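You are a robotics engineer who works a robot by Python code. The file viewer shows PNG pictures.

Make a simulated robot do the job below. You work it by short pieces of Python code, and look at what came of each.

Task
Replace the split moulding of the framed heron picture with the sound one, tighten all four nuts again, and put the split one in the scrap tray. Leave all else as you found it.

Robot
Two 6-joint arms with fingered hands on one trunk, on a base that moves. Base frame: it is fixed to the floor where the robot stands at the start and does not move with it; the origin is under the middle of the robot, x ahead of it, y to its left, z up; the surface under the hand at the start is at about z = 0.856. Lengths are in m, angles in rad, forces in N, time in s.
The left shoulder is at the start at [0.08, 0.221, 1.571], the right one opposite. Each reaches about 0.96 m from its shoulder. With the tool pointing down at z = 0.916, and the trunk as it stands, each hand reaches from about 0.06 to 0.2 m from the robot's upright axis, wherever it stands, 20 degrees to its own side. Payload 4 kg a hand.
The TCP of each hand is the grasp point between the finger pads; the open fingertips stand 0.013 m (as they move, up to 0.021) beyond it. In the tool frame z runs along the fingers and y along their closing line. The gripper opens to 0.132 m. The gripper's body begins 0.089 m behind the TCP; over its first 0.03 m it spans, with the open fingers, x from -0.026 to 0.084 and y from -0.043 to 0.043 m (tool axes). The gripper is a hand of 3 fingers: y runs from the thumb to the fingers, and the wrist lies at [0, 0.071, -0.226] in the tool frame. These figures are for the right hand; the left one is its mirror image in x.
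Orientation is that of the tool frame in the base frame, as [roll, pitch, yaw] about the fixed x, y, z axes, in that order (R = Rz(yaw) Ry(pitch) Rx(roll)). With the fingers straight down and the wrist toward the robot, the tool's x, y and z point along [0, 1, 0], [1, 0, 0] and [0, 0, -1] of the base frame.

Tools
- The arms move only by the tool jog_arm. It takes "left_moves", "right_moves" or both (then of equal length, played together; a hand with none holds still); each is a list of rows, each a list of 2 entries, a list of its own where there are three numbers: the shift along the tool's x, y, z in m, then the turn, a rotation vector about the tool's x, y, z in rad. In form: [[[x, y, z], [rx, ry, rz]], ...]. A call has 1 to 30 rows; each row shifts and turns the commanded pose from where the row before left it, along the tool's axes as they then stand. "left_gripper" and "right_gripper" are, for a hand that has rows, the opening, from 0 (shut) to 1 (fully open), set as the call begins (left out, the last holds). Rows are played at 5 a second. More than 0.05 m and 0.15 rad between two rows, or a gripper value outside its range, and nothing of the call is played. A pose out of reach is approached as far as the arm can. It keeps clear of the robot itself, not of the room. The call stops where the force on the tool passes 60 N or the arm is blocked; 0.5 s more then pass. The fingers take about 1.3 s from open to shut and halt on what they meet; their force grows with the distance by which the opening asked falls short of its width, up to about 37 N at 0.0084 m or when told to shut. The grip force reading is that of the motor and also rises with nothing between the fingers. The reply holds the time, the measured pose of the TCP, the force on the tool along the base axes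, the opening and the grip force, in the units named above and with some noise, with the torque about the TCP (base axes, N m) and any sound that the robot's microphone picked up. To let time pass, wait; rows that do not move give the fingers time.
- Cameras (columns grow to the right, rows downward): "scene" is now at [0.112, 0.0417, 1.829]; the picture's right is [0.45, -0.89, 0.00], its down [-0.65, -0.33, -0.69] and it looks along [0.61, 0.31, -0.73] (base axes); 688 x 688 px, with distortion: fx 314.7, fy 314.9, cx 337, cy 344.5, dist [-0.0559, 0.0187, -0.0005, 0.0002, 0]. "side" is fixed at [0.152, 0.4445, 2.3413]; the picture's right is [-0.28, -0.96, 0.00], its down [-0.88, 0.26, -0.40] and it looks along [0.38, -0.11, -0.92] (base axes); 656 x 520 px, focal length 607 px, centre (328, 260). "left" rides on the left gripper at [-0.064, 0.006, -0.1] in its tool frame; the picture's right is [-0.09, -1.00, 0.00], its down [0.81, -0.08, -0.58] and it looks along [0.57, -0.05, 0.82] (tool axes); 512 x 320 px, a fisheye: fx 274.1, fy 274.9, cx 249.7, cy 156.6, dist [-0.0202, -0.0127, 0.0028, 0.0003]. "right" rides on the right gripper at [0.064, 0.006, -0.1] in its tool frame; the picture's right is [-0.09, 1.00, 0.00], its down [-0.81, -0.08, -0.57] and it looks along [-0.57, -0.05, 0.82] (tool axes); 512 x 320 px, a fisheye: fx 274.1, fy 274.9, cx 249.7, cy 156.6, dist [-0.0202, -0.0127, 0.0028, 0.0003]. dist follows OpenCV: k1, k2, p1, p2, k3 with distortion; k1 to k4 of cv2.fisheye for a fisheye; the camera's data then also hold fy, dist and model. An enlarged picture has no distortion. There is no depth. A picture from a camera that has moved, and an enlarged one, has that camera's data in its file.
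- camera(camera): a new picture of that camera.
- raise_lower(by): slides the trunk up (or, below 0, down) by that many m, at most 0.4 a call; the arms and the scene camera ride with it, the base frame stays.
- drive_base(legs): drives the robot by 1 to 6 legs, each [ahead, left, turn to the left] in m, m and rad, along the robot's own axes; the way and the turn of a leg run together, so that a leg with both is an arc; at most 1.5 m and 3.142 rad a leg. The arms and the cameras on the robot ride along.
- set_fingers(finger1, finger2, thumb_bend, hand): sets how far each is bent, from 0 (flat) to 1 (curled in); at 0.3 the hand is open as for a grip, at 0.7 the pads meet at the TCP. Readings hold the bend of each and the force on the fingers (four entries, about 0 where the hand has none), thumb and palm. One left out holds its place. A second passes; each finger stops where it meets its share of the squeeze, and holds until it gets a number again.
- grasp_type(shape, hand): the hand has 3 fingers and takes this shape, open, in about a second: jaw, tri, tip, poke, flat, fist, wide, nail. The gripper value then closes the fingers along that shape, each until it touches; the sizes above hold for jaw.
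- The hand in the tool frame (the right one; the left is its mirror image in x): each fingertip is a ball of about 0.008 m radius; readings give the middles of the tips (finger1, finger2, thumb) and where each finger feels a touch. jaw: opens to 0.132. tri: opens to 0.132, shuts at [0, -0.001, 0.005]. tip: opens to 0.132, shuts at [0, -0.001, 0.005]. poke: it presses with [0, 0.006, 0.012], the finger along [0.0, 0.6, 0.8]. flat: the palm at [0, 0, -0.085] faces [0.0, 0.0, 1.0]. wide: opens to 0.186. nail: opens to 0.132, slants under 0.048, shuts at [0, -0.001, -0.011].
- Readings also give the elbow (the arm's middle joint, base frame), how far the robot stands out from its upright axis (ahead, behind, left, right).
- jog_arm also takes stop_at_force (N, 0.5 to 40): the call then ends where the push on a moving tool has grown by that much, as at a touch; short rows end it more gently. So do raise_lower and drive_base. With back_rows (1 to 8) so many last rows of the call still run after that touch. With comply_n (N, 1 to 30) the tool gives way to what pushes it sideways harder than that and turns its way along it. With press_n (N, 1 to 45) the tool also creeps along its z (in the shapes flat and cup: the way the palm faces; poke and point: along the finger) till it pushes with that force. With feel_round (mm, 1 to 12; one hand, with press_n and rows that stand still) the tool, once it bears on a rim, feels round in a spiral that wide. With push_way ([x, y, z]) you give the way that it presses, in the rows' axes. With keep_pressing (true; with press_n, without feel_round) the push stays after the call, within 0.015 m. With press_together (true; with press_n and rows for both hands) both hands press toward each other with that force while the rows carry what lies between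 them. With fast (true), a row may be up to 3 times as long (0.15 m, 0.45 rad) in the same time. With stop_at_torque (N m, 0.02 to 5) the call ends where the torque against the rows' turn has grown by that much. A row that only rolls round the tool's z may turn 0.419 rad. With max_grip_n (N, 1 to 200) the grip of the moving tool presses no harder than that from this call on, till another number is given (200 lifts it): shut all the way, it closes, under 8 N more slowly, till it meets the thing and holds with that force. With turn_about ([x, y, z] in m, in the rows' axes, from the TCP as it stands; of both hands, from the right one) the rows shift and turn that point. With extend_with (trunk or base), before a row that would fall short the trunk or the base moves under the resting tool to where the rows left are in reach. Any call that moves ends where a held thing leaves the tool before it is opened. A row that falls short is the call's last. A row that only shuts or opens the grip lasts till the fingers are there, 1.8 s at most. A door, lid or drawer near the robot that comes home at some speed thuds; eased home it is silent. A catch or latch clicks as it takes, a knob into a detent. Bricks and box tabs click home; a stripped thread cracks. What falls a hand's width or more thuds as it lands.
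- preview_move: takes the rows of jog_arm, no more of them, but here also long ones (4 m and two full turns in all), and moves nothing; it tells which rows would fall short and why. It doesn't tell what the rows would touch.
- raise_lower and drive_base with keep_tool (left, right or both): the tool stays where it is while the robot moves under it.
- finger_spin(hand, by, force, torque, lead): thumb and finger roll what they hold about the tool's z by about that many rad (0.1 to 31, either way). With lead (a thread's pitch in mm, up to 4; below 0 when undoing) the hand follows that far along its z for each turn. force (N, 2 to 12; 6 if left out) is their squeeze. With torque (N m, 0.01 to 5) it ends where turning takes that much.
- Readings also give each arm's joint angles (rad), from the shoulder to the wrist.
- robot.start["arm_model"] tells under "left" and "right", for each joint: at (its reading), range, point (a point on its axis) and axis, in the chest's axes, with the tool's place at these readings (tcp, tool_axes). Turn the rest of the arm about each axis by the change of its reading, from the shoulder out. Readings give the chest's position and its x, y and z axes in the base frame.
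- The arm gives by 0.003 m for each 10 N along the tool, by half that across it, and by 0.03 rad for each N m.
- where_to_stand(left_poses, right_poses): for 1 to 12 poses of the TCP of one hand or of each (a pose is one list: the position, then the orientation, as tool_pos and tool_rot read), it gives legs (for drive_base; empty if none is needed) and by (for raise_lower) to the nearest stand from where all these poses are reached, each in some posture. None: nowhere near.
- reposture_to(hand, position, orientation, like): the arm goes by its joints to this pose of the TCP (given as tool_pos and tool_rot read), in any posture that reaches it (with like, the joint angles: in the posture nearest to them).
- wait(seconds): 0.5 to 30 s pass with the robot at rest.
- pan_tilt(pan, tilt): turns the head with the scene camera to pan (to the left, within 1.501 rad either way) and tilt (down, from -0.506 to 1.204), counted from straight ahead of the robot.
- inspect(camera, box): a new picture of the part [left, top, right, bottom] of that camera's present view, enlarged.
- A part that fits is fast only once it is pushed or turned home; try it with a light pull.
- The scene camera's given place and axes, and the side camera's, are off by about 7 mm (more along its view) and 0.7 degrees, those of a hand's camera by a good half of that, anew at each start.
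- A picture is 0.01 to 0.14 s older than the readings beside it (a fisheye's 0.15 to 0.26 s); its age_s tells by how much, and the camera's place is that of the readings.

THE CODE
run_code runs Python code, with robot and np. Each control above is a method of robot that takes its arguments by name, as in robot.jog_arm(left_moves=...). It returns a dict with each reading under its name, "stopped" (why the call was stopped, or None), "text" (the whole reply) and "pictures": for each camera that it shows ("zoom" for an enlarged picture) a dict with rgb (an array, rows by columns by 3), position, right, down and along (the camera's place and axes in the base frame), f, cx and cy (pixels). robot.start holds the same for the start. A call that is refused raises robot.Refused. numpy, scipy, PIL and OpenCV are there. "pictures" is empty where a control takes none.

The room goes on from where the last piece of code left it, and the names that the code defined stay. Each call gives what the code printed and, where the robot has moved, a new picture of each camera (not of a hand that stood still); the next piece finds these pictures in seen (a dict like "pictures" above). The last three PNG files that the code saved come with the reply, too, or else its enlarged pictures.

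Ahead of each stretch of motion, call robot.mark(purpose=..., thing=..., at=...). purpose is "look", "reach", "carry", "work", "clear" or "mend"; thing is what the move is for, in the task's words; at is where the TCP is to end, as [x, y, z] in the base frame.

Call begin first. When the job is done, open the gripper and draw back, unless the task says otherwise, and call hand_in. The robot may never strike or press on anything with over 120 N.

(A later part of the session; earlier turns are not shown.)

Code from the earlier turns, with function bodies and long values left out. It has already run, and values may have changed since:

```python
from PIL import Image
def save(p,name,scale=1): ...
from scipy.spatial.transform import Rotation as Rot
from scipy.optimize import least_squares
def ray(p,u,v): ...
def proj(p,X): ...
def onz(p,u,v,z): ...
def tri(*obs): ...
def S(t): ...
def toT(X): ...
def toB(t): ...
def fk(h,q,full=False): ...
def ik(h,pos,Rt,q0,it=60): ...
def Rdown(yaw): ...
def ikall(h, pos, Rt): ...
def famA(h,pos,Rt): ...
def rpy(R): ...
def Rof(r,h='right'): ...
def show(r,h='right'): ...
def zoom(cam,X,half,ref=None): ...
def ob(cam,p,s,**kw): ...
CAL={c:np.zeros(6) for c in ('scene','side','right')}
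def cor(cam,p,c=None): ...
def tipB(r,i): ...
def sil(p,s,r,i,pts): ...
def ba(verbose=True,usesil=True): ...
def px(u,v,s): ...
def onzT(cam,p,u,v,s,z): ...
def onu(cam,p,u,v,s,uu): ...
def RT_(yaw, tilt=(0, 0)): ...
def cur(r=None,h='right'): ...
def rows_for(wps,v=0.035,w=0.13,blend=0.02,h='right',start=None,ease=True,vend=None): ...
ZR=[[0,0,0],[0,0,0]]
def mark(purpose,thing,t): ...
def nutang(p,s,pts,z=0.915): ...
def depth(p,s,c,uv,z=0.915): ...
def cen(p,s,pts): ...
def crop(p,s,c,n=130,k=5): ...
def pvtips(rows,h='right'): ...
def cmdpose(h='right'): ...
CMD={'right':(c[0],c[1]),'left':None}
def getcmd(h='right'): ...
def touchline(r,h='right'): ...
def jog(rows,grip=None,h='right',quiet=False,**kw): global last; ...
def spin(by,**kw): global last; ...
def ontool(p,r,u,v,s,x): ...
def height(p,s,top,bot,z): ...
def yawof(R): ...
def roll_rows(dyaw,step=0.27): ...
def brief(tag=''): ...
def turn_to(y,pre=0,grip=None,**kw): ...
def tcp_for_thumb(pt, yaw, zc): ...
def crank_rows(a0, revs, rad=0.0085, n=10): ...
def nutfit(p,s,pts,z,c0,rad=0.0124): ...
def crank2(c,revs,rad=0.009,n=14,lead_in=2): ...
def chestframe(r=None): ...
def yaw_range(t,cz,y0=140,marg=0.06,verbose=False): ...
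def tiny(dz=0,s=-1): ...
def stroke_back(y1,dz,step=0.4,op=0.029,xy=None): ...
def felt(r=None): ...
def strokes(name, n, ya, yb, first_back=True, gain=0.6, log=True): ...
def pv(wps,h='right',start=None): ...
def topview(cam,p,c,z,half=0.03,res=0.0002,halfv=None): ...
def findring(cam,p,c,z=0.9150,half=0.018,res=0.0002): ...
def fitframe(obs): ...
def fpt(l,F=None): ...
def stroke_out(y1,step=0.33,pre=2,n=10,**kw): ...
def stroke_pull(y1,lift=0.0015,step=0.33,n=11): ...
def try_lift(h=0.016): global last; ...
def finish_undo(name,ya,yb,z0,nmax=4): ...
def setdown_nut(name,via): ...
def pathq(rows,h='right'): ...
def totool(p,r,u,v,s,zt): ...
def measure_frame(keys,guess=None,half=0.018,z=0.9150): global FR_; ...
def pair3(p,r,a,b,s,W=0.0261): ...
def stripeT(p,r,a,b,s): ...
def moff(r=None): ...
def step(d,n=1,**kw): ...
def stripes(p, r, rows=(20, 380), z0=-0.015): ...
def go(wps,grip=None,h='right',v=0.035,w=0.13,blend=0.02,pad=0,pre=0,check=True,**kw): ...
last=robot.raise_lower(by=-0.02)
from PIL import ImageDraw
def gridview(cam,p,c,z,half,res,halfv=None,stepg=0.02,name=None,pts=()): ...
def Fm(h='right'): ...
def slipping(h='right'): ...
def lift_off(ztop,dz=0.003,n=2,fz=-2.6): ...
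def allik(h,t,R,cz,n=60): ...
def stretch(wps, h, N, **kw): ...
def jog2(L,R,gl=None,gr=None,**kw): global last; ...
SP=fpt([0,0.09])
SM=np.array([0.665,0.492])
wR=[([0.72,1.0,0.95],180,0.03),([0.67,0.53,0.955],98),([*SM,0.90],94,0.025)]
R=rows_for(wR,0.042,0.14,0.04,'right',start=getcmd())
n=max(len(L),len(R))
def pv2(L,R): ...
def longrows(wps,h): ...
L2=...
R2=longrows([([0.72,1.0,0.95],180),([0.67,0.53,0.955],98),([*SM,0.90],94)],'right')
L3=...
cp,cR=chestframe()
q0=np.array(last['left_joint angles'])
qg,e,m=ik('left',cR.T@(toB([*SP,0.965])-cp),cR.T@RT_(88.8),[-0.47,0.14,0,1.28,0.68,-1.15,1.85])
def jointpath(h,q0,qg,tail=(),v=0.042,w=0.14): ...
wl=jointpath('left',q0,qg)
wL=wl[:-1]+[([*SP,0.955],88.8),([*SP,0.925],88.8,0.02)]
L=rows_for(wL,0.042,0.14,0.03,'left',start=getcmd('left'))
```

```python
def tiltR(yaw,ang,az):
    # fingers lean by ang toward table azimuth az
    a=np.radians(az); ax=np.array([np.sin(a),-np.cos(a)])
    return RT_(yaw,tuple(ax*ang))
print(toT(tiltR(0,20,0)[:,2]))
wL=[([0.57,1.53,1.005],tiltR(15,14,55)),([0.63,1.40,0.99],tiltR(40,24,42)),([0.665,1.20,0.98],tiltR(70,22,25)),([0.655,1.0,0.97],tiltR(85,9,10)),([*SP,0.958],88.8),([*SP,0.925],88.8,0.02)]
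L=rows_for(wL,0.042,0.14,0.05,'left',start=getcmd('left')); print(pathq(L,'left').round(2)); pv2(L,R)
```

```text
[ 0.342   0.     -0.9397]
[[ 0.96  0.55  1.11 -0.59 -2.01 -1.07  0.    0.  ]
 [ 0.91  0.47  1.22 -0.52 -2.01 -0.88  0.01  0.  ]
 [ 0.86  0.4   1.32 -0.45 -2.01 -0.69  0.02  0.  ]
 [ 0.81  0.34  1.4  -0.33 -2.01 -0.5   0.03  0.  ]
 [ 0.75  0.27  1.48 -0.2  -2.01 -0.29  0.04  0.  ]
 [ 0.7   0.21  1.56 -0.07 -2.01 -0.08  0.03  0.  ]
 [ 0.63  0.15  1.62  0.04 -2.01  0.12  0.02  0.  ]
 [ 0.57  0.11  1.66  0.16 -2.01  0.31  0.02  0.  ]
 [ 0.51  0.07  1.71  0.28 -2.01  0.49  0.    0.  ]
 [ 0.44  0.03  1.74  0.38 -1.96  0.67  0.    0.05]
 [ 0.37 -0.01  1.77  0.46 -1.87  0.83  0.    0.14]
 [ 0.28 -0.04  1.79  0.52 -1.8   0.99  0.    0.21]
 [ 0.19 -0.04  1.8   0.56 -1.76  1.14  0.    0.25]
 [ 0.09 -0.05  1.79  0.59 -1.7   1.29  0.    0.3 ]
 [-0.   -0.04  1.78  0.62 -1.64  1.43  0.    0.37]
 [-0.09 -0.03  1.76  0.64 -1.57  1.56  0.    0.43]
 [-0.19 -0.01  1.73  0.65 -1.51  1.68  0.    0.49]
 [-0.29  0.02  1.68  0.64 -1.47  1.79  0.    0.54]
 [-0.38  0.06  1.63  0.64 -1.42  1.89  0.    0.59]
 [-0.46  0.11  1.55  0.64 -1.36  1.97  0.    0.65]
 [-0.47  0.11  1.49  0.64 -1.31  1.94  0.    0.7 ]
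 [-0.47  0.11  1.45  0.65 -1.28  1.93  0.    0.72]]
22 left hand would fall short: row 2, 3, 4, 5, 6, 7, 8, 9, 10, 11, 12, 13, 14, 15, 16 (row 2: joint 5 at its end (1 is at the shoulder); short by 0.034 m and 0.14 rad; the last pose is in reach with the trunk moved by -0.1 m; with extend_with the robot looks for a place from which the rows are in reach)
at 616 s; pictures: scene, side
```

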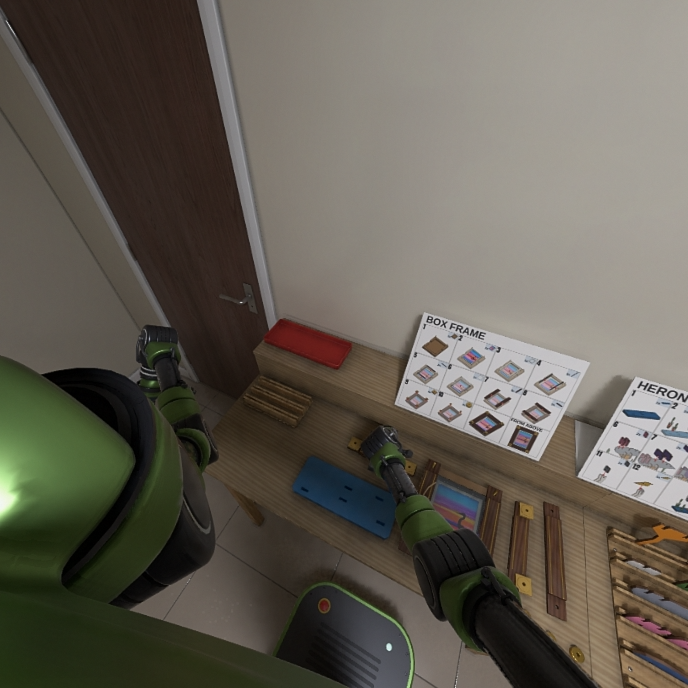

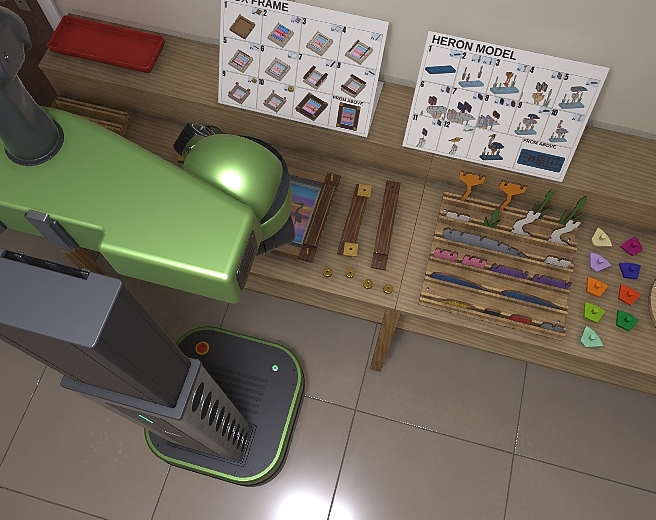

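```python
wL=[([0.59,1.57,1.0],tiltR(10,16,52)),([0.67,1.46,0.985],tiltR(33,32,42)),([0.70,1.27,0.98],tiltR(65,29,28)),([0.67,1.02,0.97],tiltR(85,11,10)),([*SP,0.958],88.8),([*SP,0.925],88.8,0.02)]
L=rows_for(wL,0.042,0.14,0.05,'left',start=getcmd('left')); print(pathq(L,'left').round(2)); pv2(L,R)
save(zoom('scene',toB([0.7,1.42,0.88]),90),'a.png')
```

```text
[[ 0.97  0.57  1.08 -0.59 -1.98 -1.06  0.    0.02]
 [ 0.92  0.53  1.12 -0.52 -1.95 -0.89  0.    0.05]
 [ 0.86  0.47  1.19 -0.46 -1.92 -0.71  0.    0.08]
 [ 0.82  0.43  1.24 -0.35 -1.92 -0.55  0.    0.08]
 [ 0.78  0.37  1.32 -0.25 -1.92 -0.39  0.    0.09]
 [ 0.72  0.3   1.4  -0.16 -1.88 -0.21  0.    0.12]
 [ 0.67  0.25  1.46 -0.06 -1.86 -0.04  0.    0.15]
 [ 0.62  0.21  1.51  0.05 -1.88  0.12  0.    0.12]
 [ 0.57  0.17  1.56  0.16 -1.89  0.29  0.    0.12]
 [ 0.52  0.13  1.61  0.27 -1.86  0.45  0.    0.15]
 [ 0.46  0.08  1.66  0.37 -1.81  0.61  0.    0.2 ]
 [ 0.39  0.05  1.69  0.43 -1.78  0.76  0.    0.23]
 [ 0.31  0.03  1.72  0.48 -1.76  0.91  0.    0.24]
 [ 0.23  0.01  1.73  0.52 -1.74  1.05  0.    0.27]
 [ 0.15 -0.01  1.74  0.56 -1.7   1.19  0.    0.31]
 [ 0.07 -0.01  1.74  0.6  -1.65  1.33  0.    0.36]
 [-0.02 -0.01  1.74  0.63 -1.59  1.46  0.    0.41]
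 [-0.11 -0.01  1.73  0.65 -1.54  1.58  0.    0.47]
 [-0.2   0.01  1.7   0.64 -1.49  1.69  0.    0.51]
 [-0.3   0.03  1.66  0.64 -1.45  1.79  0.    0.56]
 [-0.39  0.07  1.62  0.63 -1.41  1.89  0.    0.6 ]
 [-0.46  0.11  1.54  0.64 -1.36  1.97  0.    0.65]
 [-0.47  0.11  1.48  0.64 -1.31  1.94  0.    0.7 ]
 [-0.47  0.11  1.45  0.65 -1.28  1.93  0.    0.72]]
24 every row is in reach
at 616 s; pictures: scene, side, a.png
```

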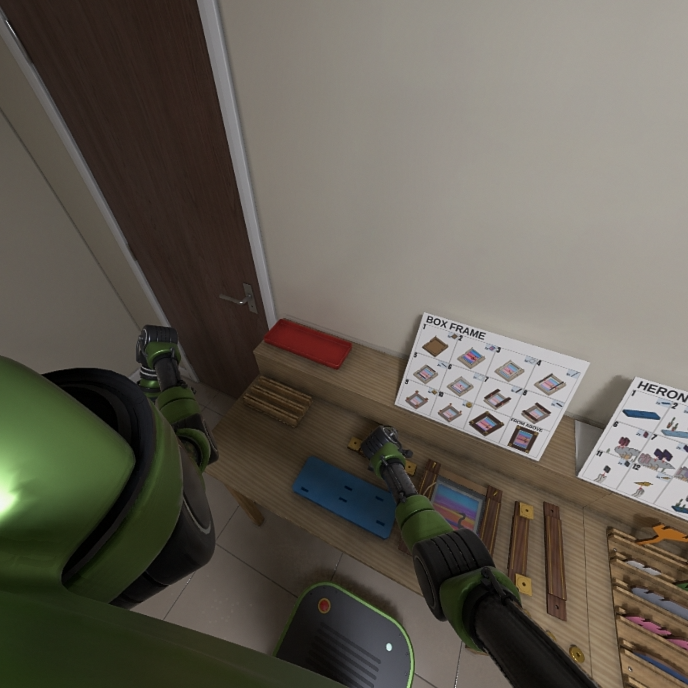

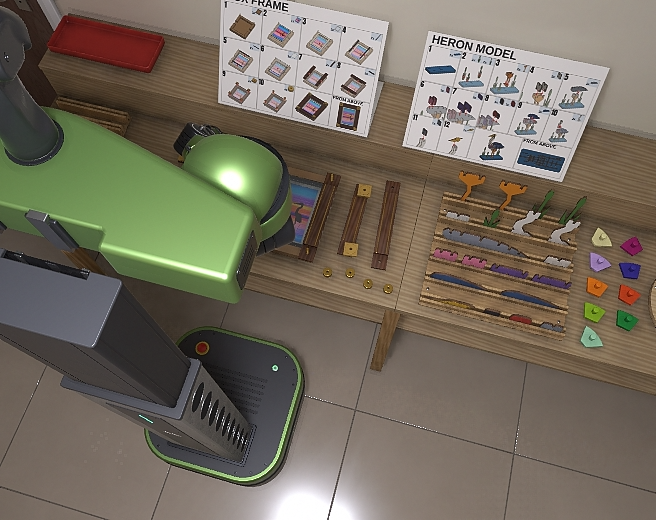

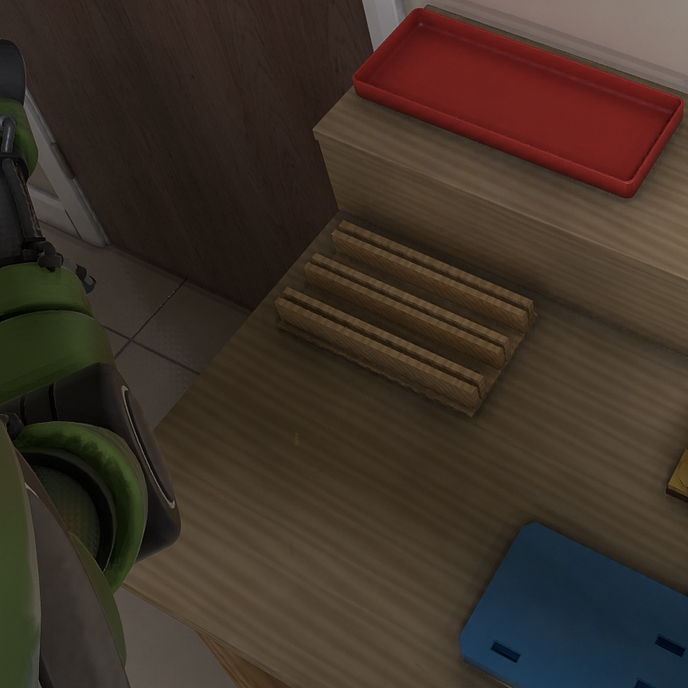

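```python
mark('reach','split moulding',[*SP,0.876])
last=robot.grasp_type(shape='nail',hand='left')
jog2(L+[ZR]*2,R,gl=0.046,gr=0.046)
pl=robot.camera(camera='left')['pictures']['left']; save(pl,'a.png',1.8)
print(last['left_fingertips'])
```

```text
t 622.8 stop None | T [0.6325 0.848  0.9251] yaw 88.84 zax [ 0.0001  0.0026 -1.    ] | F [ 0.6 -0.4 -0.6] Tq [-0.    0.02  0.02] | w 0.0457 gf 0.2 ff [0.0, 0.0, 0.0, 0.0, 0.0, 0.0] | q [-0.473, 0.108, 0.0, 1.463, 0.642, -1.281, 1.93] chest z 1.5574
t 622.8 stop None | T [0.6669 0.4913 0.8986] yaw 94.28 zax [ 0.0029  0.0008 -1.    ] | F [ 0.6 -0.6  0.3] Tq [-0.02 -0.    0.02] | w 0.0454 gf 0.1 ff [0.1, 0.1, 0.0, 0.1, 0.0, 0.0] | q [0.257, 0.11, 0.0, 1.388, -0.681, -1.295, -1.782] chest z 1.5574
[[-0.0122, 0.0312, -0.0113], [0.0125, 0.0312, -0.0113], [-0.0001, -0.0327, -0.0125]]
at 623 s; pictures: scene, right, left, side, a.png
```

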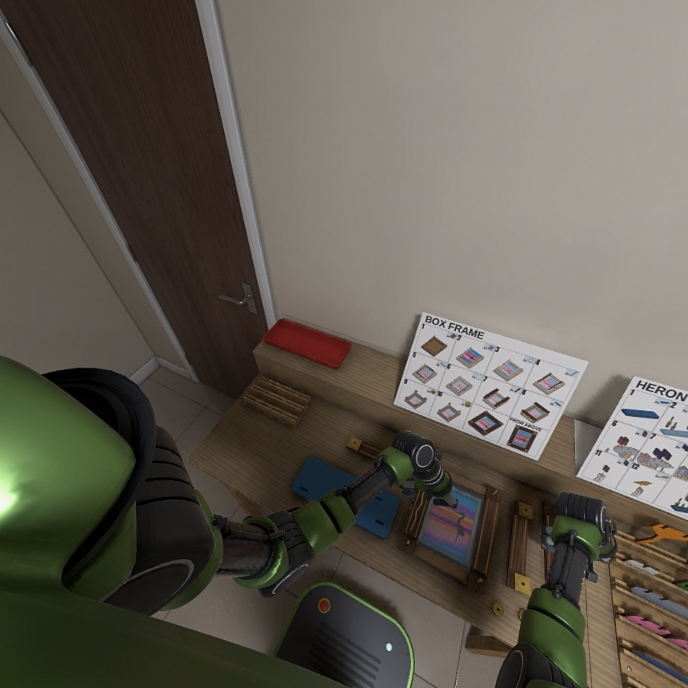

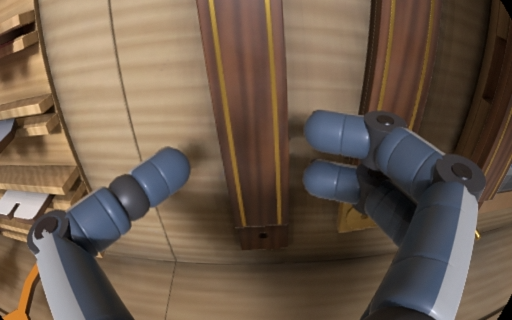

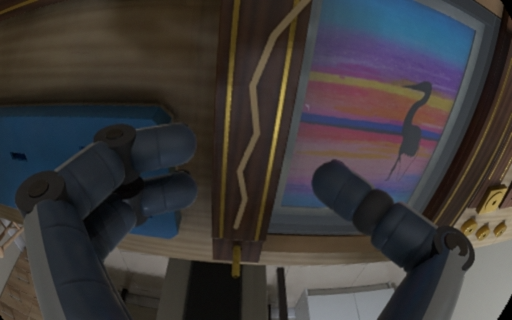

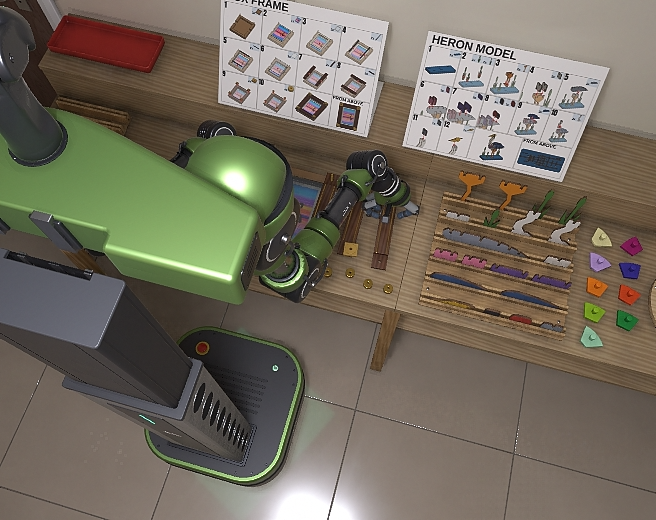

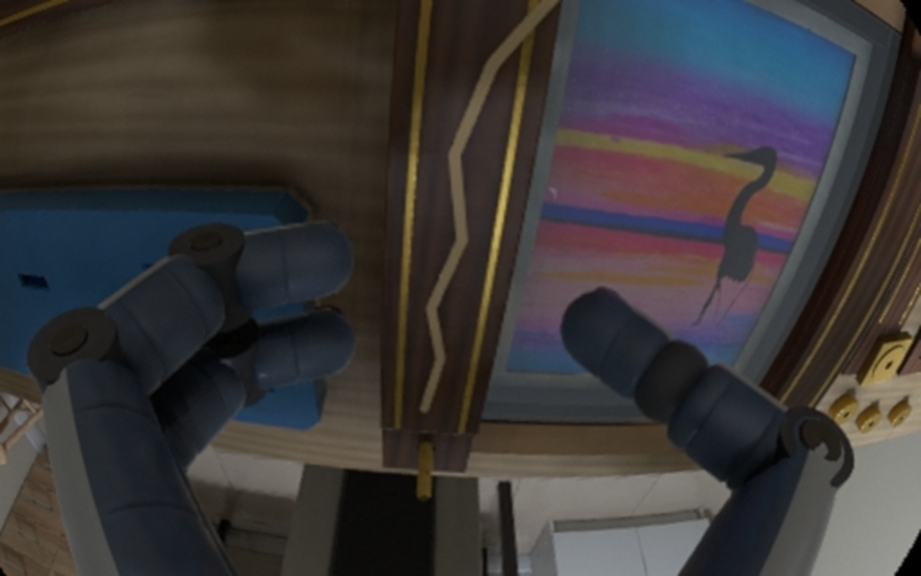

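```python
print(CAL)
PL,RL=cur(h='left')
zl=zoom('left',PL+RL@np.array([0,0,-0.011]),110,ref=pl)
def drawtips(cam,z,h,name,s=1.8,corr=True):
    im=Image.fromarray(z['rgb']).resize((int(z['rgb'].shape[1]*s),int(z['rgb'].shape[0]*s)),Image.LANCZOS); d=ImageDraw.Draw(im)
    P,Q=cur(h=h); zc=cor(cam,z) if corr else z
    for t in last[h+'_fingertips']:
        X=P+Q@np.array(t); uv=proj(zc,X)[0]; dist=(X-np.array(zc['position']))@np.array(zc['along']); r=0.008*zc['f']/dist*s
        u,v=(uv+0.5)*s; d.ellipse([u-r,v-r,u+r,v+r],outline=(0,255,0)); print(uv*s,r)
    im.save(name)
drawtips('left',zl,'left','a.png',corr=False)
pr=robot.camera(camera='right')['pictures']['right']; PR,RR=cur()
zr=zoom('right',PR+RR@np.array([0,0,-0.011]),110,ref=pr); drawtips('right',zr,'right','b.png')
```

```text
{'scene': array([-0.0011,  0.0011, -0.0085,  0.0042, -0.0051,  0.0062]), 'side': array([ 0.0014, -0.0002,  0.0009, -0.0008,  0.0047,  0.0011]), 'right': array([ 0.001 ,  0.0007, -0.001 ,  0.0087, -0.0033,  0.0011])}
[147.0696 333.3245] 84.98965553373887
[166.7933 532.9545] 74.34988720683066
[781.9232 490.64  ] 77.62011787697962
[757.101  333.8167] 82.54625450136618
[743.5691 530.4188] 72.82921038641649
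[151.4019 489.991 ] 75.82785423685304
at 623 s; pictures: a.png, b.png
```

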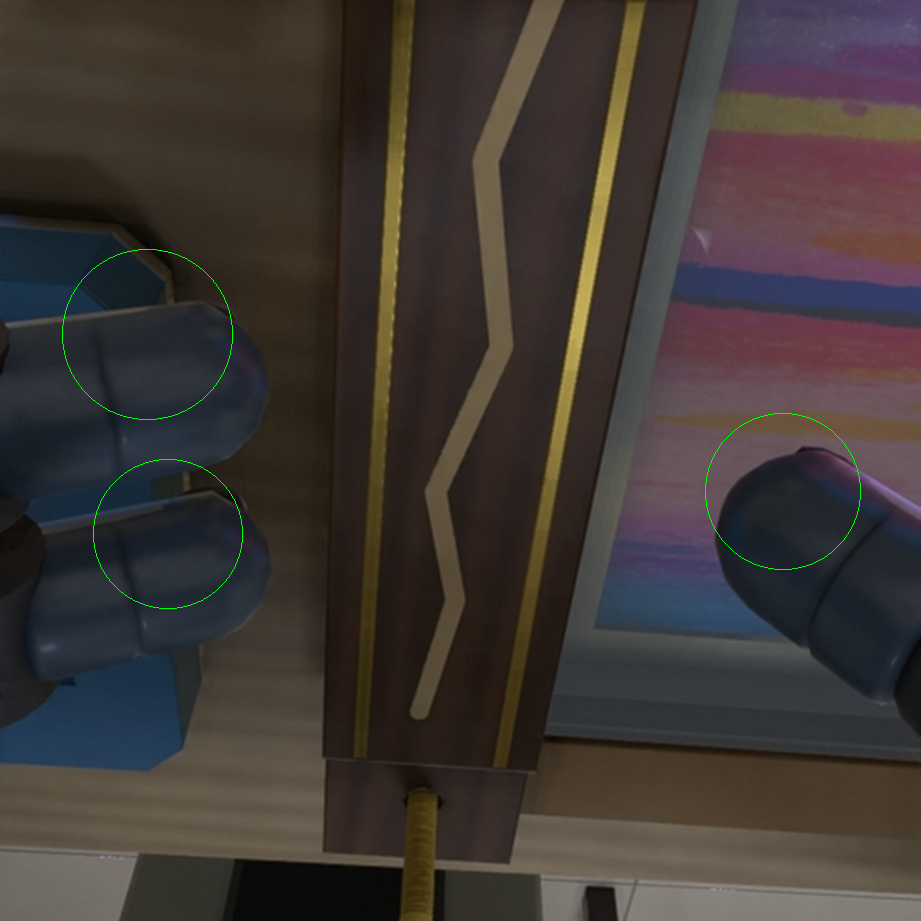

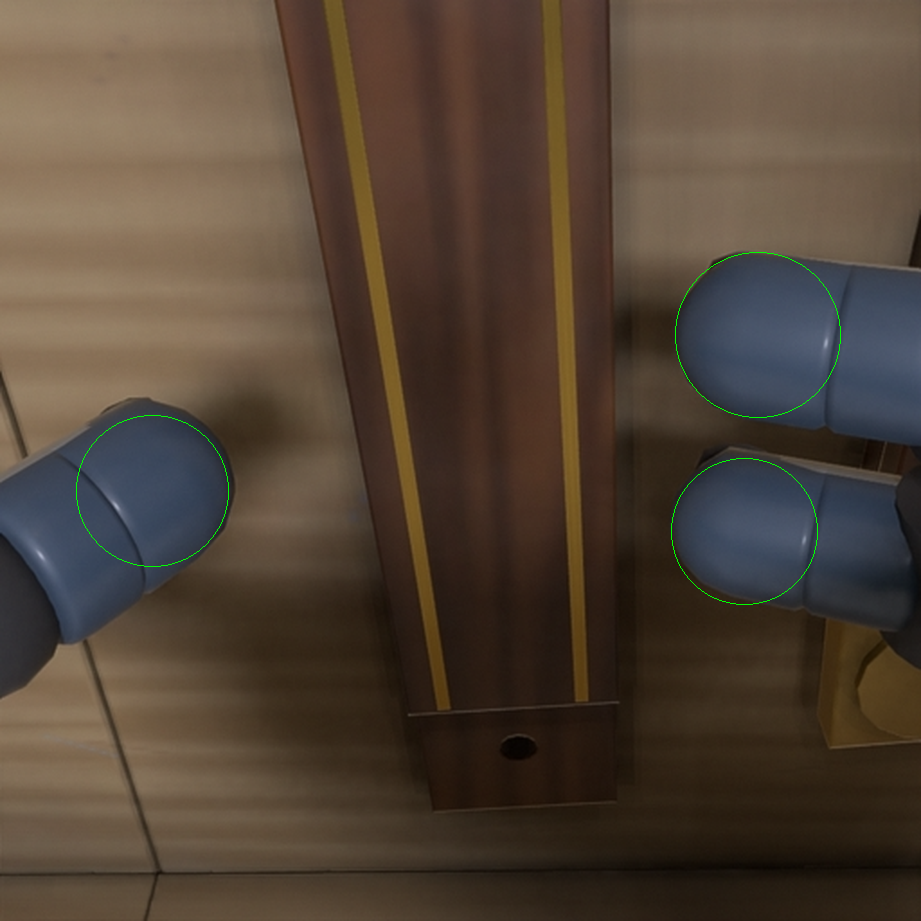

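```python
obs=np.array([px(185,385,1.8),px(196,577,1.8),px(795,537,1.8)])
tips=np.array([[-0.012,0.031,-0.0111],[0.012,0.031,-0.0111],[0,-0.0322,-0.012]])
so=least_squares(lambda c: np.r_[(proj(cor('left',zl,c),PL+tips@RL.T)-obs).ravel()/2.0,c[:3]/0.004,c[3:]/0.006],np.zeros(6)); CAL['left']=so.x; print(so.x,so.fun[:6])
def totoolh(h,p,u,v,s,zt):
    o,d=ray(cor(h,p),*px(u,v,s)); P0,R0=cur(h=h); o=R0.T@(o-P0); d=R0.T@d; return o+d*(zt-o[2])/d[2]
def pair3h(h,p,a,b,s,W=0.0261):
    A=totoolh(h,p,*a,s,0); B=totoolh(h,p,*b,s,0); P0,R0=cur(h=h); o=R0.T@(cor(h,p)['position']-P0); k=W/np.linalg.norm(A-B); return o+k*((A+B)/2-o)
for a,b in [((403,5),(634,5)),((383,350),(576,350)),((361,750),(502,750))]:
    x=pair3h('left',zl,a,b,1.8); print('L',x,toT(PL+RL@x))
x=totoolh('left',zl,423,802,1.8,0.9251-0.887); print('hole',x,toT(PL+RL@x))
s=stripes(zr,last,rows=(10,200,380),z0=0.032); print(s,[toT(PR+RR@x) for x in s])
x=totoolh('right',zr,518,747,1.8,0.8986-0.8585); print('hole',x,toT(PR+RR@x))
```

```text
[-0.0027 -0.0048 -0.0016  0.0027  0.0005 -0.0016] [-0.6144  0.9173  0.2718 -0.9706  0.348  -0.1814]
L [-0.0409  0.0006  0.0288] [0.6734 0.8478 0.8963]
L [0.0031 0.0007 0.0267] [0.6294 0.8489 0.8984]
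L [0.0908 0.0011 0.0296] [0.5417 0.851  0.8955]
hole [0.1182 0.0012 0.0381] [0.5143 0.8517 0.887 ]
[[ 0.0343  0.0015  0.033 ]
 [-0.0138  0.0014  0.0334]
 [-0.0837  0.0014  0.0339]] [array([0.6327, 0.4902, 0.8655]), array([0.6807, 0.4938, 0.8653]), array([0.7504, 0.499 , 0.8649])]
hole [-0.109   0.0014  0.0401] [0.7756 0.5008 0.8588]
at 623 s; pictures: none, as the robot has not moved
```

```python
def step(d,n=1,h='right',dyaw=0,**kw):
    R=getcmd(h)[1]; jog([[(R.T@toB(d)/n).tolist(),[0,0,-np.radians(dyaw)/n]]]*n+[ZR]*2,h=h,quiet=True,**kw); r=last
    print('T',toT(r[h+'_tool_pos']),'Fm',Fm(h).round(1),'Tq',toT(r[h+'_ft_torque']).round(2),'w',r[h+'_width'],'ff',[r[h+'_finger forces'][i] for i in (0,1,4)],'touch yz',[None if x is None else x[1:] for x in (r.get(h+'_touch') or [])],r['stopped'] or '')
def lift_off(ztop,dz=0.003,n=2,fz=-2.6,h='right',F0=np.zeros(3)):
    while toT(getcmd(h)[0])[2]<ztop:
        F=Fm(h)-F0; d=np.clip(F[:2]/4000*(np.abs(F[:2])>0.5),-0.001,0.001)
        step([d[0],d[1],dz],n,h)
        if Fm(h)[2]-F0[2]<fz or slipping(h): print('check'); return False
    return True
print(toT(getcmd('left')[0]),Fm('left'))
c=[0.6297,0.8488]
go([([*c,0.903],88.6)],h='left',v=0.012)
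go([([*c,0.872],88.6)],h='left',v=0.004,stop_at_force=2.0,check=False)
print(toT(getcmd('left')[0]))
zl=zoom('left',cur(h='left')[0]+cur(h='left')[1]@np.array([0,0,-0.011]),110)
```

```text
[0.6316 0.8482 0.925 ] [ 0.1486  0.1021 -0.27  ]
t 623.8 stop None | T [0.6308 0.85   0.9032] yaw 88.84 zax [ 0.0001  0.0046 -1.    ] | F [-0.5  0.4 -0.5] Tq [0.03 0.01 0.02] | w 0.0457 gf 0.2 ff [0.0, 0.0, 0.0, 0.1, 0.0, 0.1] | q [-0.471, 0.108, 0.0, 1.4, 0.654, -1.234, 1.89] chest z 1.5574
t 626.1 stop stopped in row 9 (left hand): the force on the tool changed by as much as was asked; the commanded pose now lies on the row's line, as far along as the tool got | T [0.6291 0.8477 0.8773] yaw 88.84 zax [ 0.      0.0016 -1.    ] | F [-0.2  0.7  2.2] Tq [-0.08 -0.   -0.02] | w 0.045 gf 0.0 ff [0.1, 0.0, 0.1, 0.0, 2.1, 0.0] | q [-0.475, 0.124, 0.0, 1.306, 0.675, -1.168, 1.84] chest z 1.5574
   tips [[-0.0122, 0.0312, -0.0113], [0.0125, 0.0312, -0.0113], [-0.0001, -0.0327, -0.0125]] touch [None, None, [-0.0002, -0.0324, -0.0016]]
   >> ["stopped in row 9 (left hand): the force on the tool changed by as much as was asked; the commanded pose now lies on the row's line, as far along as the tool got"]
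[0.6298 0.8492 0.877 ]
at 626 s; pictures: scene, left, side, 781_zoom.png
```

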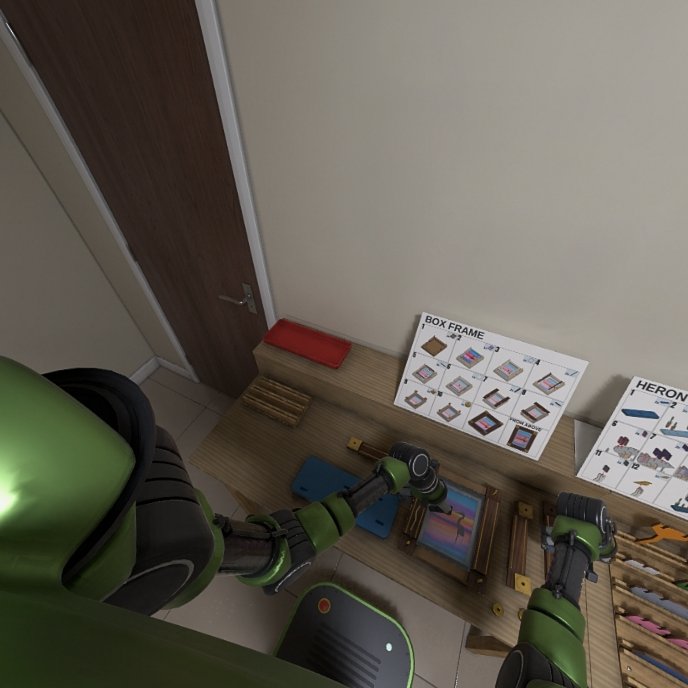

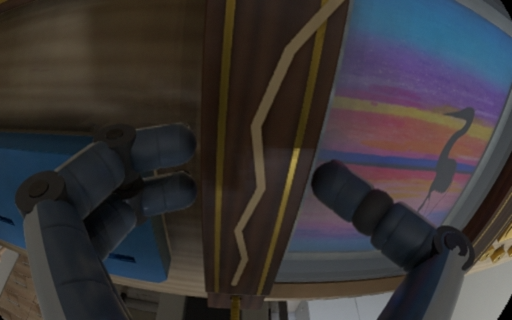

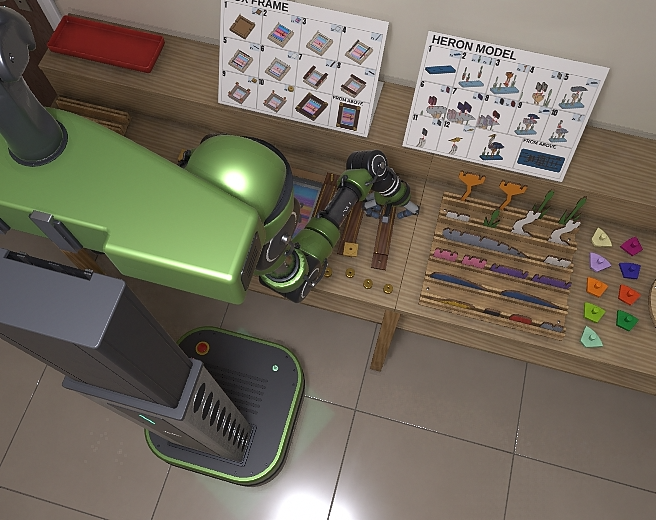

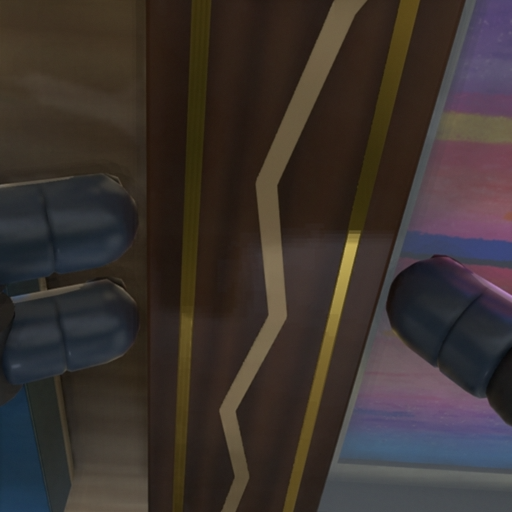

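```python
mark('carry','split moulding',[0.60,1.36,0.95])
jog([[[0,0,-0.0003],[0,0,0]]]+[ZR]*4,0.0,h='left',max_grip_n=12)
print(Fm('left'))
F0=np.array([0.1,0.1,-0.3])
if np.abs(Fm('left')[:2]).max()<1.5:
    ok=lift_off(0.885,h='left',F0=F0)
zl=zoom('left',cur(h='left')[0]+cur(h='left')[1]@np.array([0.03,0,-0.011]),140)
```

```text
t 628.0 stop None | T [0.6312 0.8488 0.8764] yaw 88.84 zax [ 0.0001  0.0026 -1.    ] | F [-0.3  0.4 -0.1] Tq [-0.01  0.03  0.01] | w 0.0365 gf 12.2 ff [5.2, 5.3, 0.1, 0.1, 10.4, 0.1] | q [-0.475, 0.124, 0.0, 1.302, 0.674, -1.166, 1.838] chest z 1.5574
   tips [[-0.0122, 0.0266, -0.011], [0.0117, 0.0262, -0.0107], [-0.0001, -0.0261, -0.013]] touch [[-0.0116, 0.0195, -0.0112], [0.0116, 0.0194, -0.0109], [0.0005, -0.0198, -0.0129]]
[-0.2828 -0.3241 -0.04  ]
T [0.6287 0.8484 0.8801] Fm [-1.5  0.1 -0.9] Tq [-0.   -0.05  0.03] w 0.0365 ff [5.2, 5.1, 10.5] touch yz [[0.0205, -0.0115], [0.0204, -0.0115], [-0.0197, -0.0128]] 
T [0.6286 0.8501 0.8813] Fm [ 0.8 -0.4 -0.9] Tq [ 0.01  0.02 -0.06] w 0.0364 ff [5.2, 5.1, 10.8] touch yz [[0.02, -0.0106], [0.0198, -0.0104], [-0.0203, -0.0141]] 
T [0.6292 0.8498 0.8872] Fm [-0.1  0.1 -0.6] Tq [-0.01  0.05 -0.01] w 0.0364 ff [5.2, 5.3, 10.4] touch yz [[0.0202, -0.011], [0.0199, -0.0115], [-0.0203, -0.0132]]
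at 631 s; pictures: scene, left, side, 788_zoom.png
```

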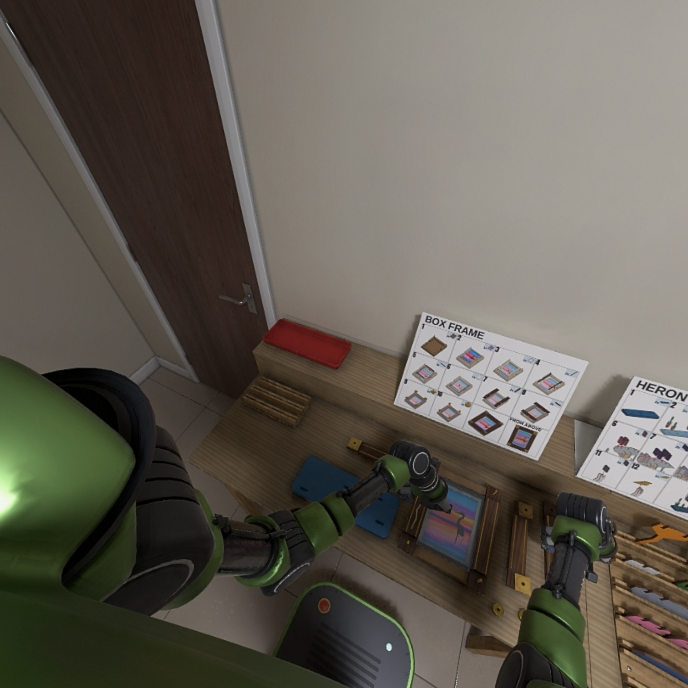

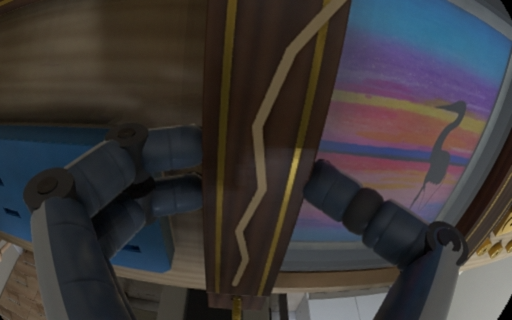

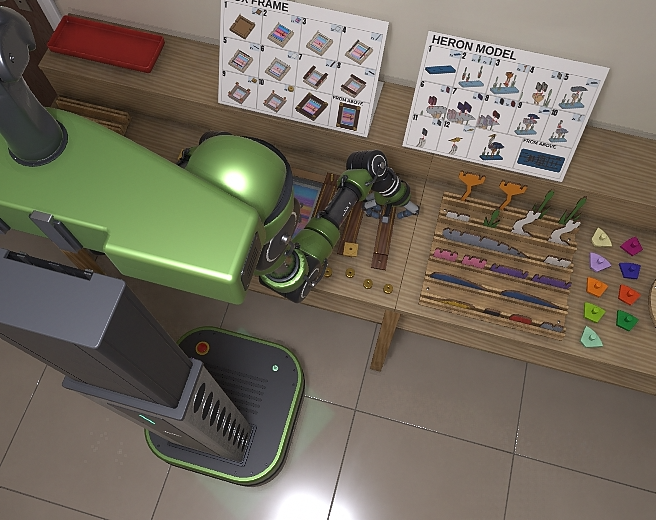

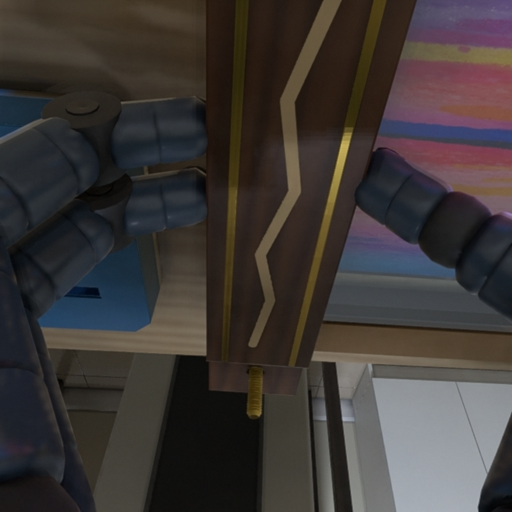

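```python
ok=lift_off(0.912,0.005,2,h='left',F0=F0)
zl=zoom('left',cur(h='left')[0]+cur(h='left')[1]@np.array([0.03,0,-0.011]),140)
print(toT(getcmd('left')[0]))
```

```text
T [0.6284 0.8488 0.8919] Fm [ 0.1 -0.1 -0.6] Tq [-0.   -0.01 -0.03] w 0.0364 ff [4.9, 5.0, 9.9] touch yz [[0.0197, -0.0117], [0.0201, -0.0105], [-0.0197, -0.0136]] 
T [0.6287 0.8478 0.8967] Fm [ 0.3  0.1 -0.8] Tq [-0.05 -0.01  0.01] w 0.0364 ff [4.7, 5.1, 9.7] touch yz [[0.0194, -0.0112], [0.0204, -0.0119], [-0.0198, -0.0123]] 
T [0.6304 0.8489 0.9012] Fm [ 0.3 -0.1 -0.9] Tq [-0.03  0.01  0.  ] w 0.0364 ff [4.7, 5.0, 9.9] touch yz [[0.02, -0.0114], [0.0192, -0.0112], [-0.0201, -0.0119]] 
T [0.6305 0.8492 0.9056] Fm [ 0.2  0.3 -0.8] Tq [-0.02 -0.02  0.01] w 0.0364 ff [4.8, 5.1, 9.9] touch yz [[0.0202, -0.0106], [0.0198, -0.0123], [-0.0205, -0.0128]] 
T [0.6288 0.8479 0.9109] Fm [-0.6  0.2 -0.6] Tq [0.02 0.   0.04] w 0.0365 ff [5.1, 4.8, 10.0] touch yz [[0.0198, -0.011], [0.0198, -0.0119], [-0.0203, -0.0121]] 
T [0.6283 0.8487 0.9169] Fm [-0.3  0.5 -0.2] Tq [-0.01  0.02  0.  ] w 0.0365 ff [5.2, 4.7, 9.9] touch yz [[0.0195, -0.0116], [0.0202, -0.0117], [-0.0206, -0.0116]] 
[0.6295 0.8491 0.9163]
at 636 s; pictures: scene, left, side, 797_zoom.png
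```

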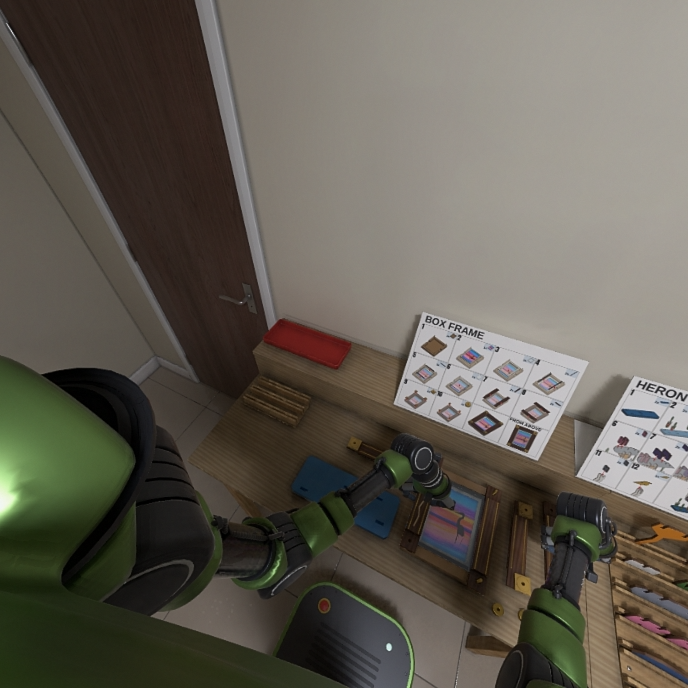

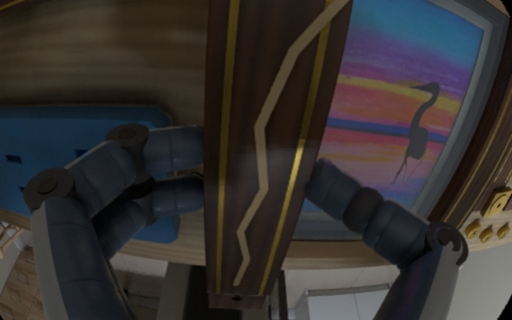

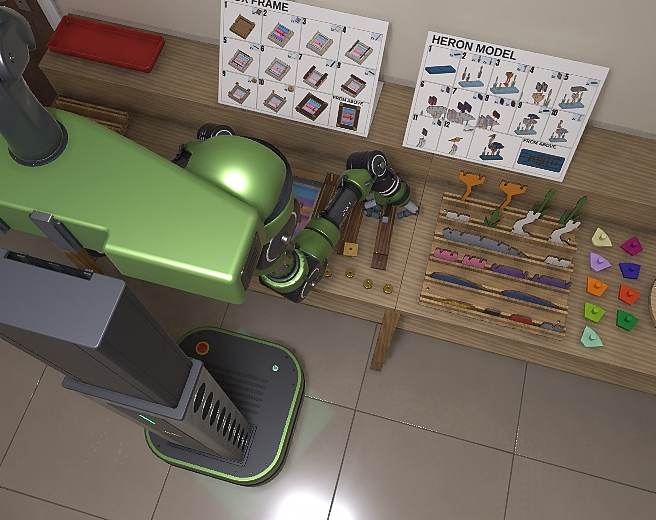

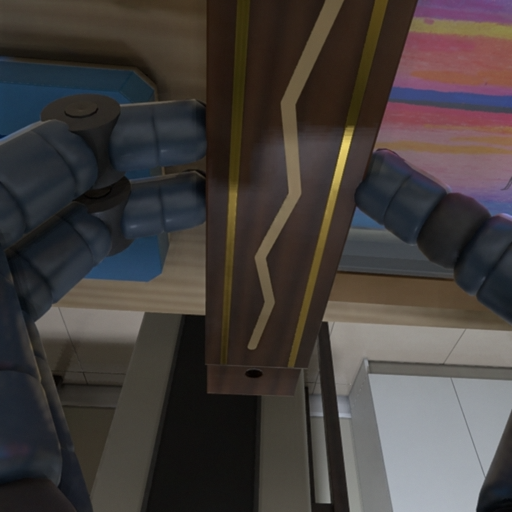

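```python
HOLD=[0.60,1.37,0.95]
mark('carry','split moulding',HOLD)
wL=[([0.6295,0.852,0.952],88.6,0.015),([0.62,1.10,0.958],125),(HOLD,180)]
L=rows_for(wL,0.036,0.11,0.025,'left',start=getcmd('left')); Q=pathq(L,'left'); print(len(L),Q[:,6].max(),Q[:,7].min(),Q[-1])
wR=[([0.662,0.4932,0.885],94.1,0.006),([0.662,0.4932,0.853],94.1,0.008)]
R=rows_for(wR,start=getcmd(),blend=0.005); R=[ZR]*(len(L)-len(R))+R
pv2(L,R)
if Q[:,6].max()<0.002 and Q[:,7].min()>0.05:
    jog2(L,R)
    mark('reach','sound moulding',[0.662,0.4932,0.847])
    go([([0.662,0.4932,0.843],94.1)],v=0.002,stop_at_force=2.0,check=False); print(toT(getcmd()[0]))
    zr=zoom('right',cur()[0]+cur()[1]@np.array([0,0,-0.011]),110)
```

```text
19 8.34477858041278e-05 0.6369188770541179 [ 0.771  -0.0133  1.6716  0.5067 -1.1665  2.2932  0.      0.7088]
19 every row is in reach

t 641.5 stop None | T [0.5994 1.3712 0.9497] yaw 179.83 zax [-0.0026  0.003  -1.    ] | F [-0.2  0.2 -0.5] Tq [-0.01 -0.02  0.02] | w 0.0352 gf 12.0 ff [5.3, 5.2, 0.0, 0.0, 10.4, 0.0] | q [0.77, -0.026, 0.0, 1.691, 0.504, -1.168, 2.29] chest z 1.5567
t 641.5 stop None | T [0.665  0.4916 0.8532] yaw 94.28 zax [ 0.0029  0.0008 -1.    ] | F [ 0.9 -0.1 -0.4] Tq [ 0.    0.   -0.01] | w 0.0454 gf 0.0 ff [0.0, 0.0, 0.0, 0.0, 0.0, 0.0] | q [0.257, 0.138, 0.0, 1.21, -0.714, -1.182, -1.681] chest z 1.5567
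t 643.0 stop stopped in row 5 (right hand): the force on the tool changed by as much as was asked; the commanded pose now lies on the row's line, as far along as the tool got | T [0.6654 0.4925 0.8487] yaw 94.28 zax [ 0.001   0.0007 -1.    ] | F [ 0.2 -0.3 -0.1] Tq [ 0.01 -0.    0.01] | w 0.0463 gf 0.1 ff [0.0, 0.0, 0.0, 0.0, 0.1, 0.0] | q [0.258, 0.141, 0.0, 1.194, -0.717, -1.171, -1.674] chest z 1.5567
   >> ["stopped in row 5 (right hand): the force on the tool changed by as much as was asked; the commanded pose now lies on the row's line, as far along as the tool got"]
[0.6636 0.4926 0.8489]
at 643 s; pictures: scene, right, left, side, 807_zoom.png
```

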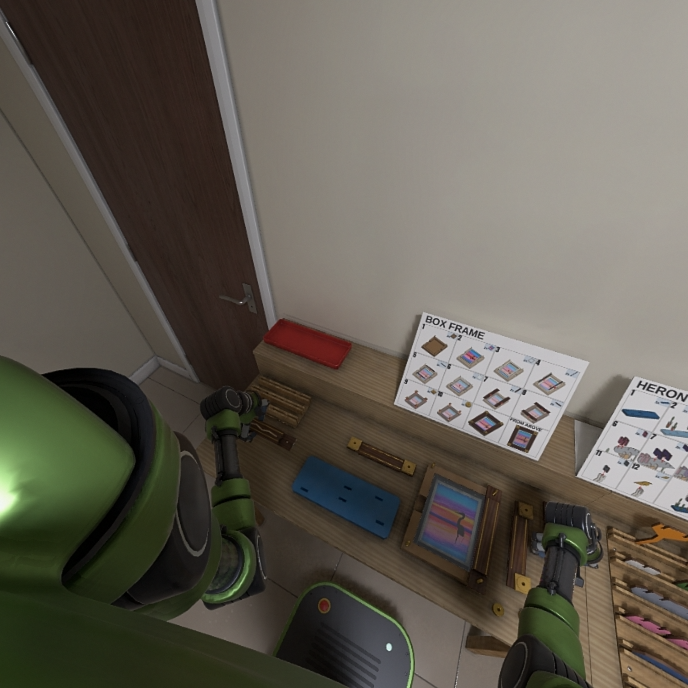

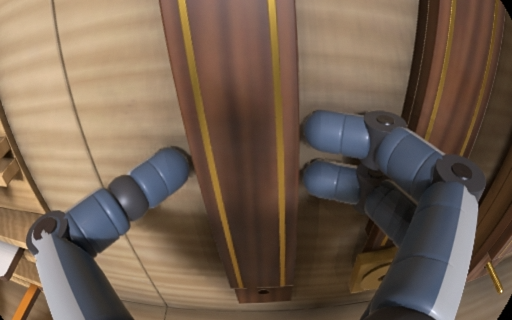

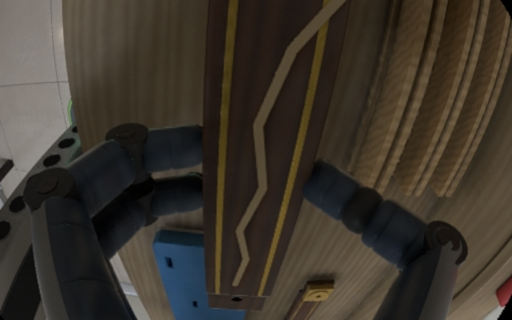

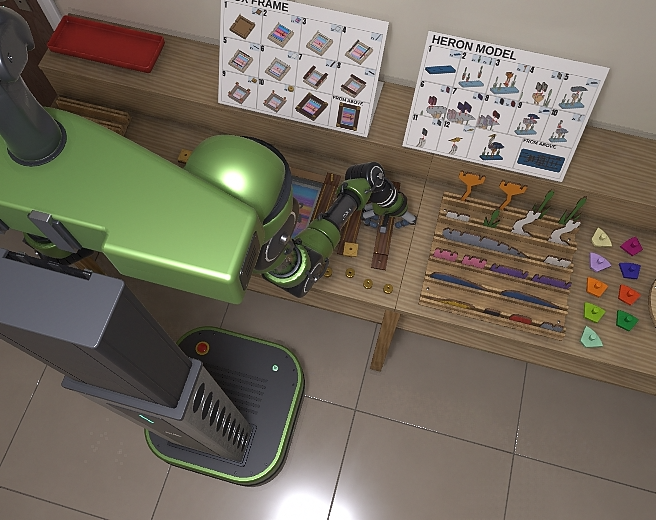

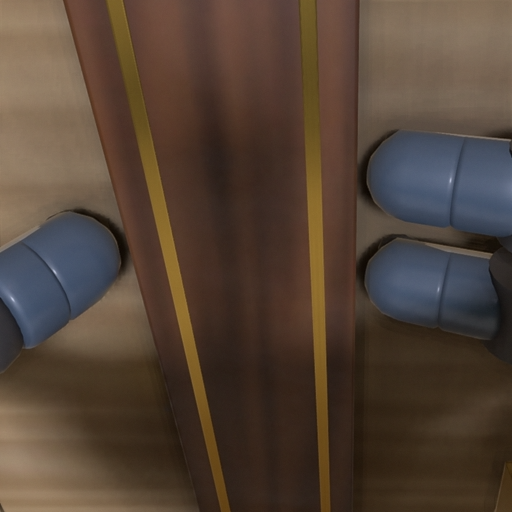

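```python
mark('reach','sound moulding',[0.6636,0.4926,0.847])
step([0,0,-0.0022],1)
jog([ZR]*5,0.0,max_grip_n=12)
z1=zoom('scene',toB([0.63,0.76,0.89]),80); save(z1,'a.png',1.4)
zr=zoom('right',cur()[0]+cur()[1]@np.array([0,0,-0.011]),110); print(stripes(zr,last,rows=(20,200,380),z0=-0.018))
```

```text
T [0.6636 0.4914 0.8474] Fm [-0.5 -0.9  3.6] Tq [-0.16 -0.   -0.01] w 0.0466 ff [0.1, 0.0, 4.5] touch yz [None, None, [-0.0316, -0.0015]] 
t 645.7 stop None | T [0.664  0.4925 0.8474] yaw 94.34 zax [ 0.0032 -0.0024 -1.    ] | F [ 1.3 -1.3  3. ] Tq [-0.05  0.01  0.03] | w 0.0371 gf 12.0 ff [4.6, 4.6, 0.0, 0.1, 12.0, 0.0] | q [0.257, 0.143, 0.0, 1.189, -0.721, -1.168, -1.669] chest z 1.5578
   tips [[0.0116, 0.0243, -0.011], [-0.0126, 0.0247, -0.0113], [0.0004, -0.0267, -0.0123]] touch [[0.0115, 0.0201, -0.0117], [-0.0106, 0.0189, -0.0107], [-0.0001, -0.0225, -0.0108]]
[[ 0.0453 -0.0013 -0.0188]
 [ 0.0171 -0.0015 -0.0187]
 [-0.0258 -0.0018 -0.0183]]
at 646 s; pictures: scene, right, side, a.png
```

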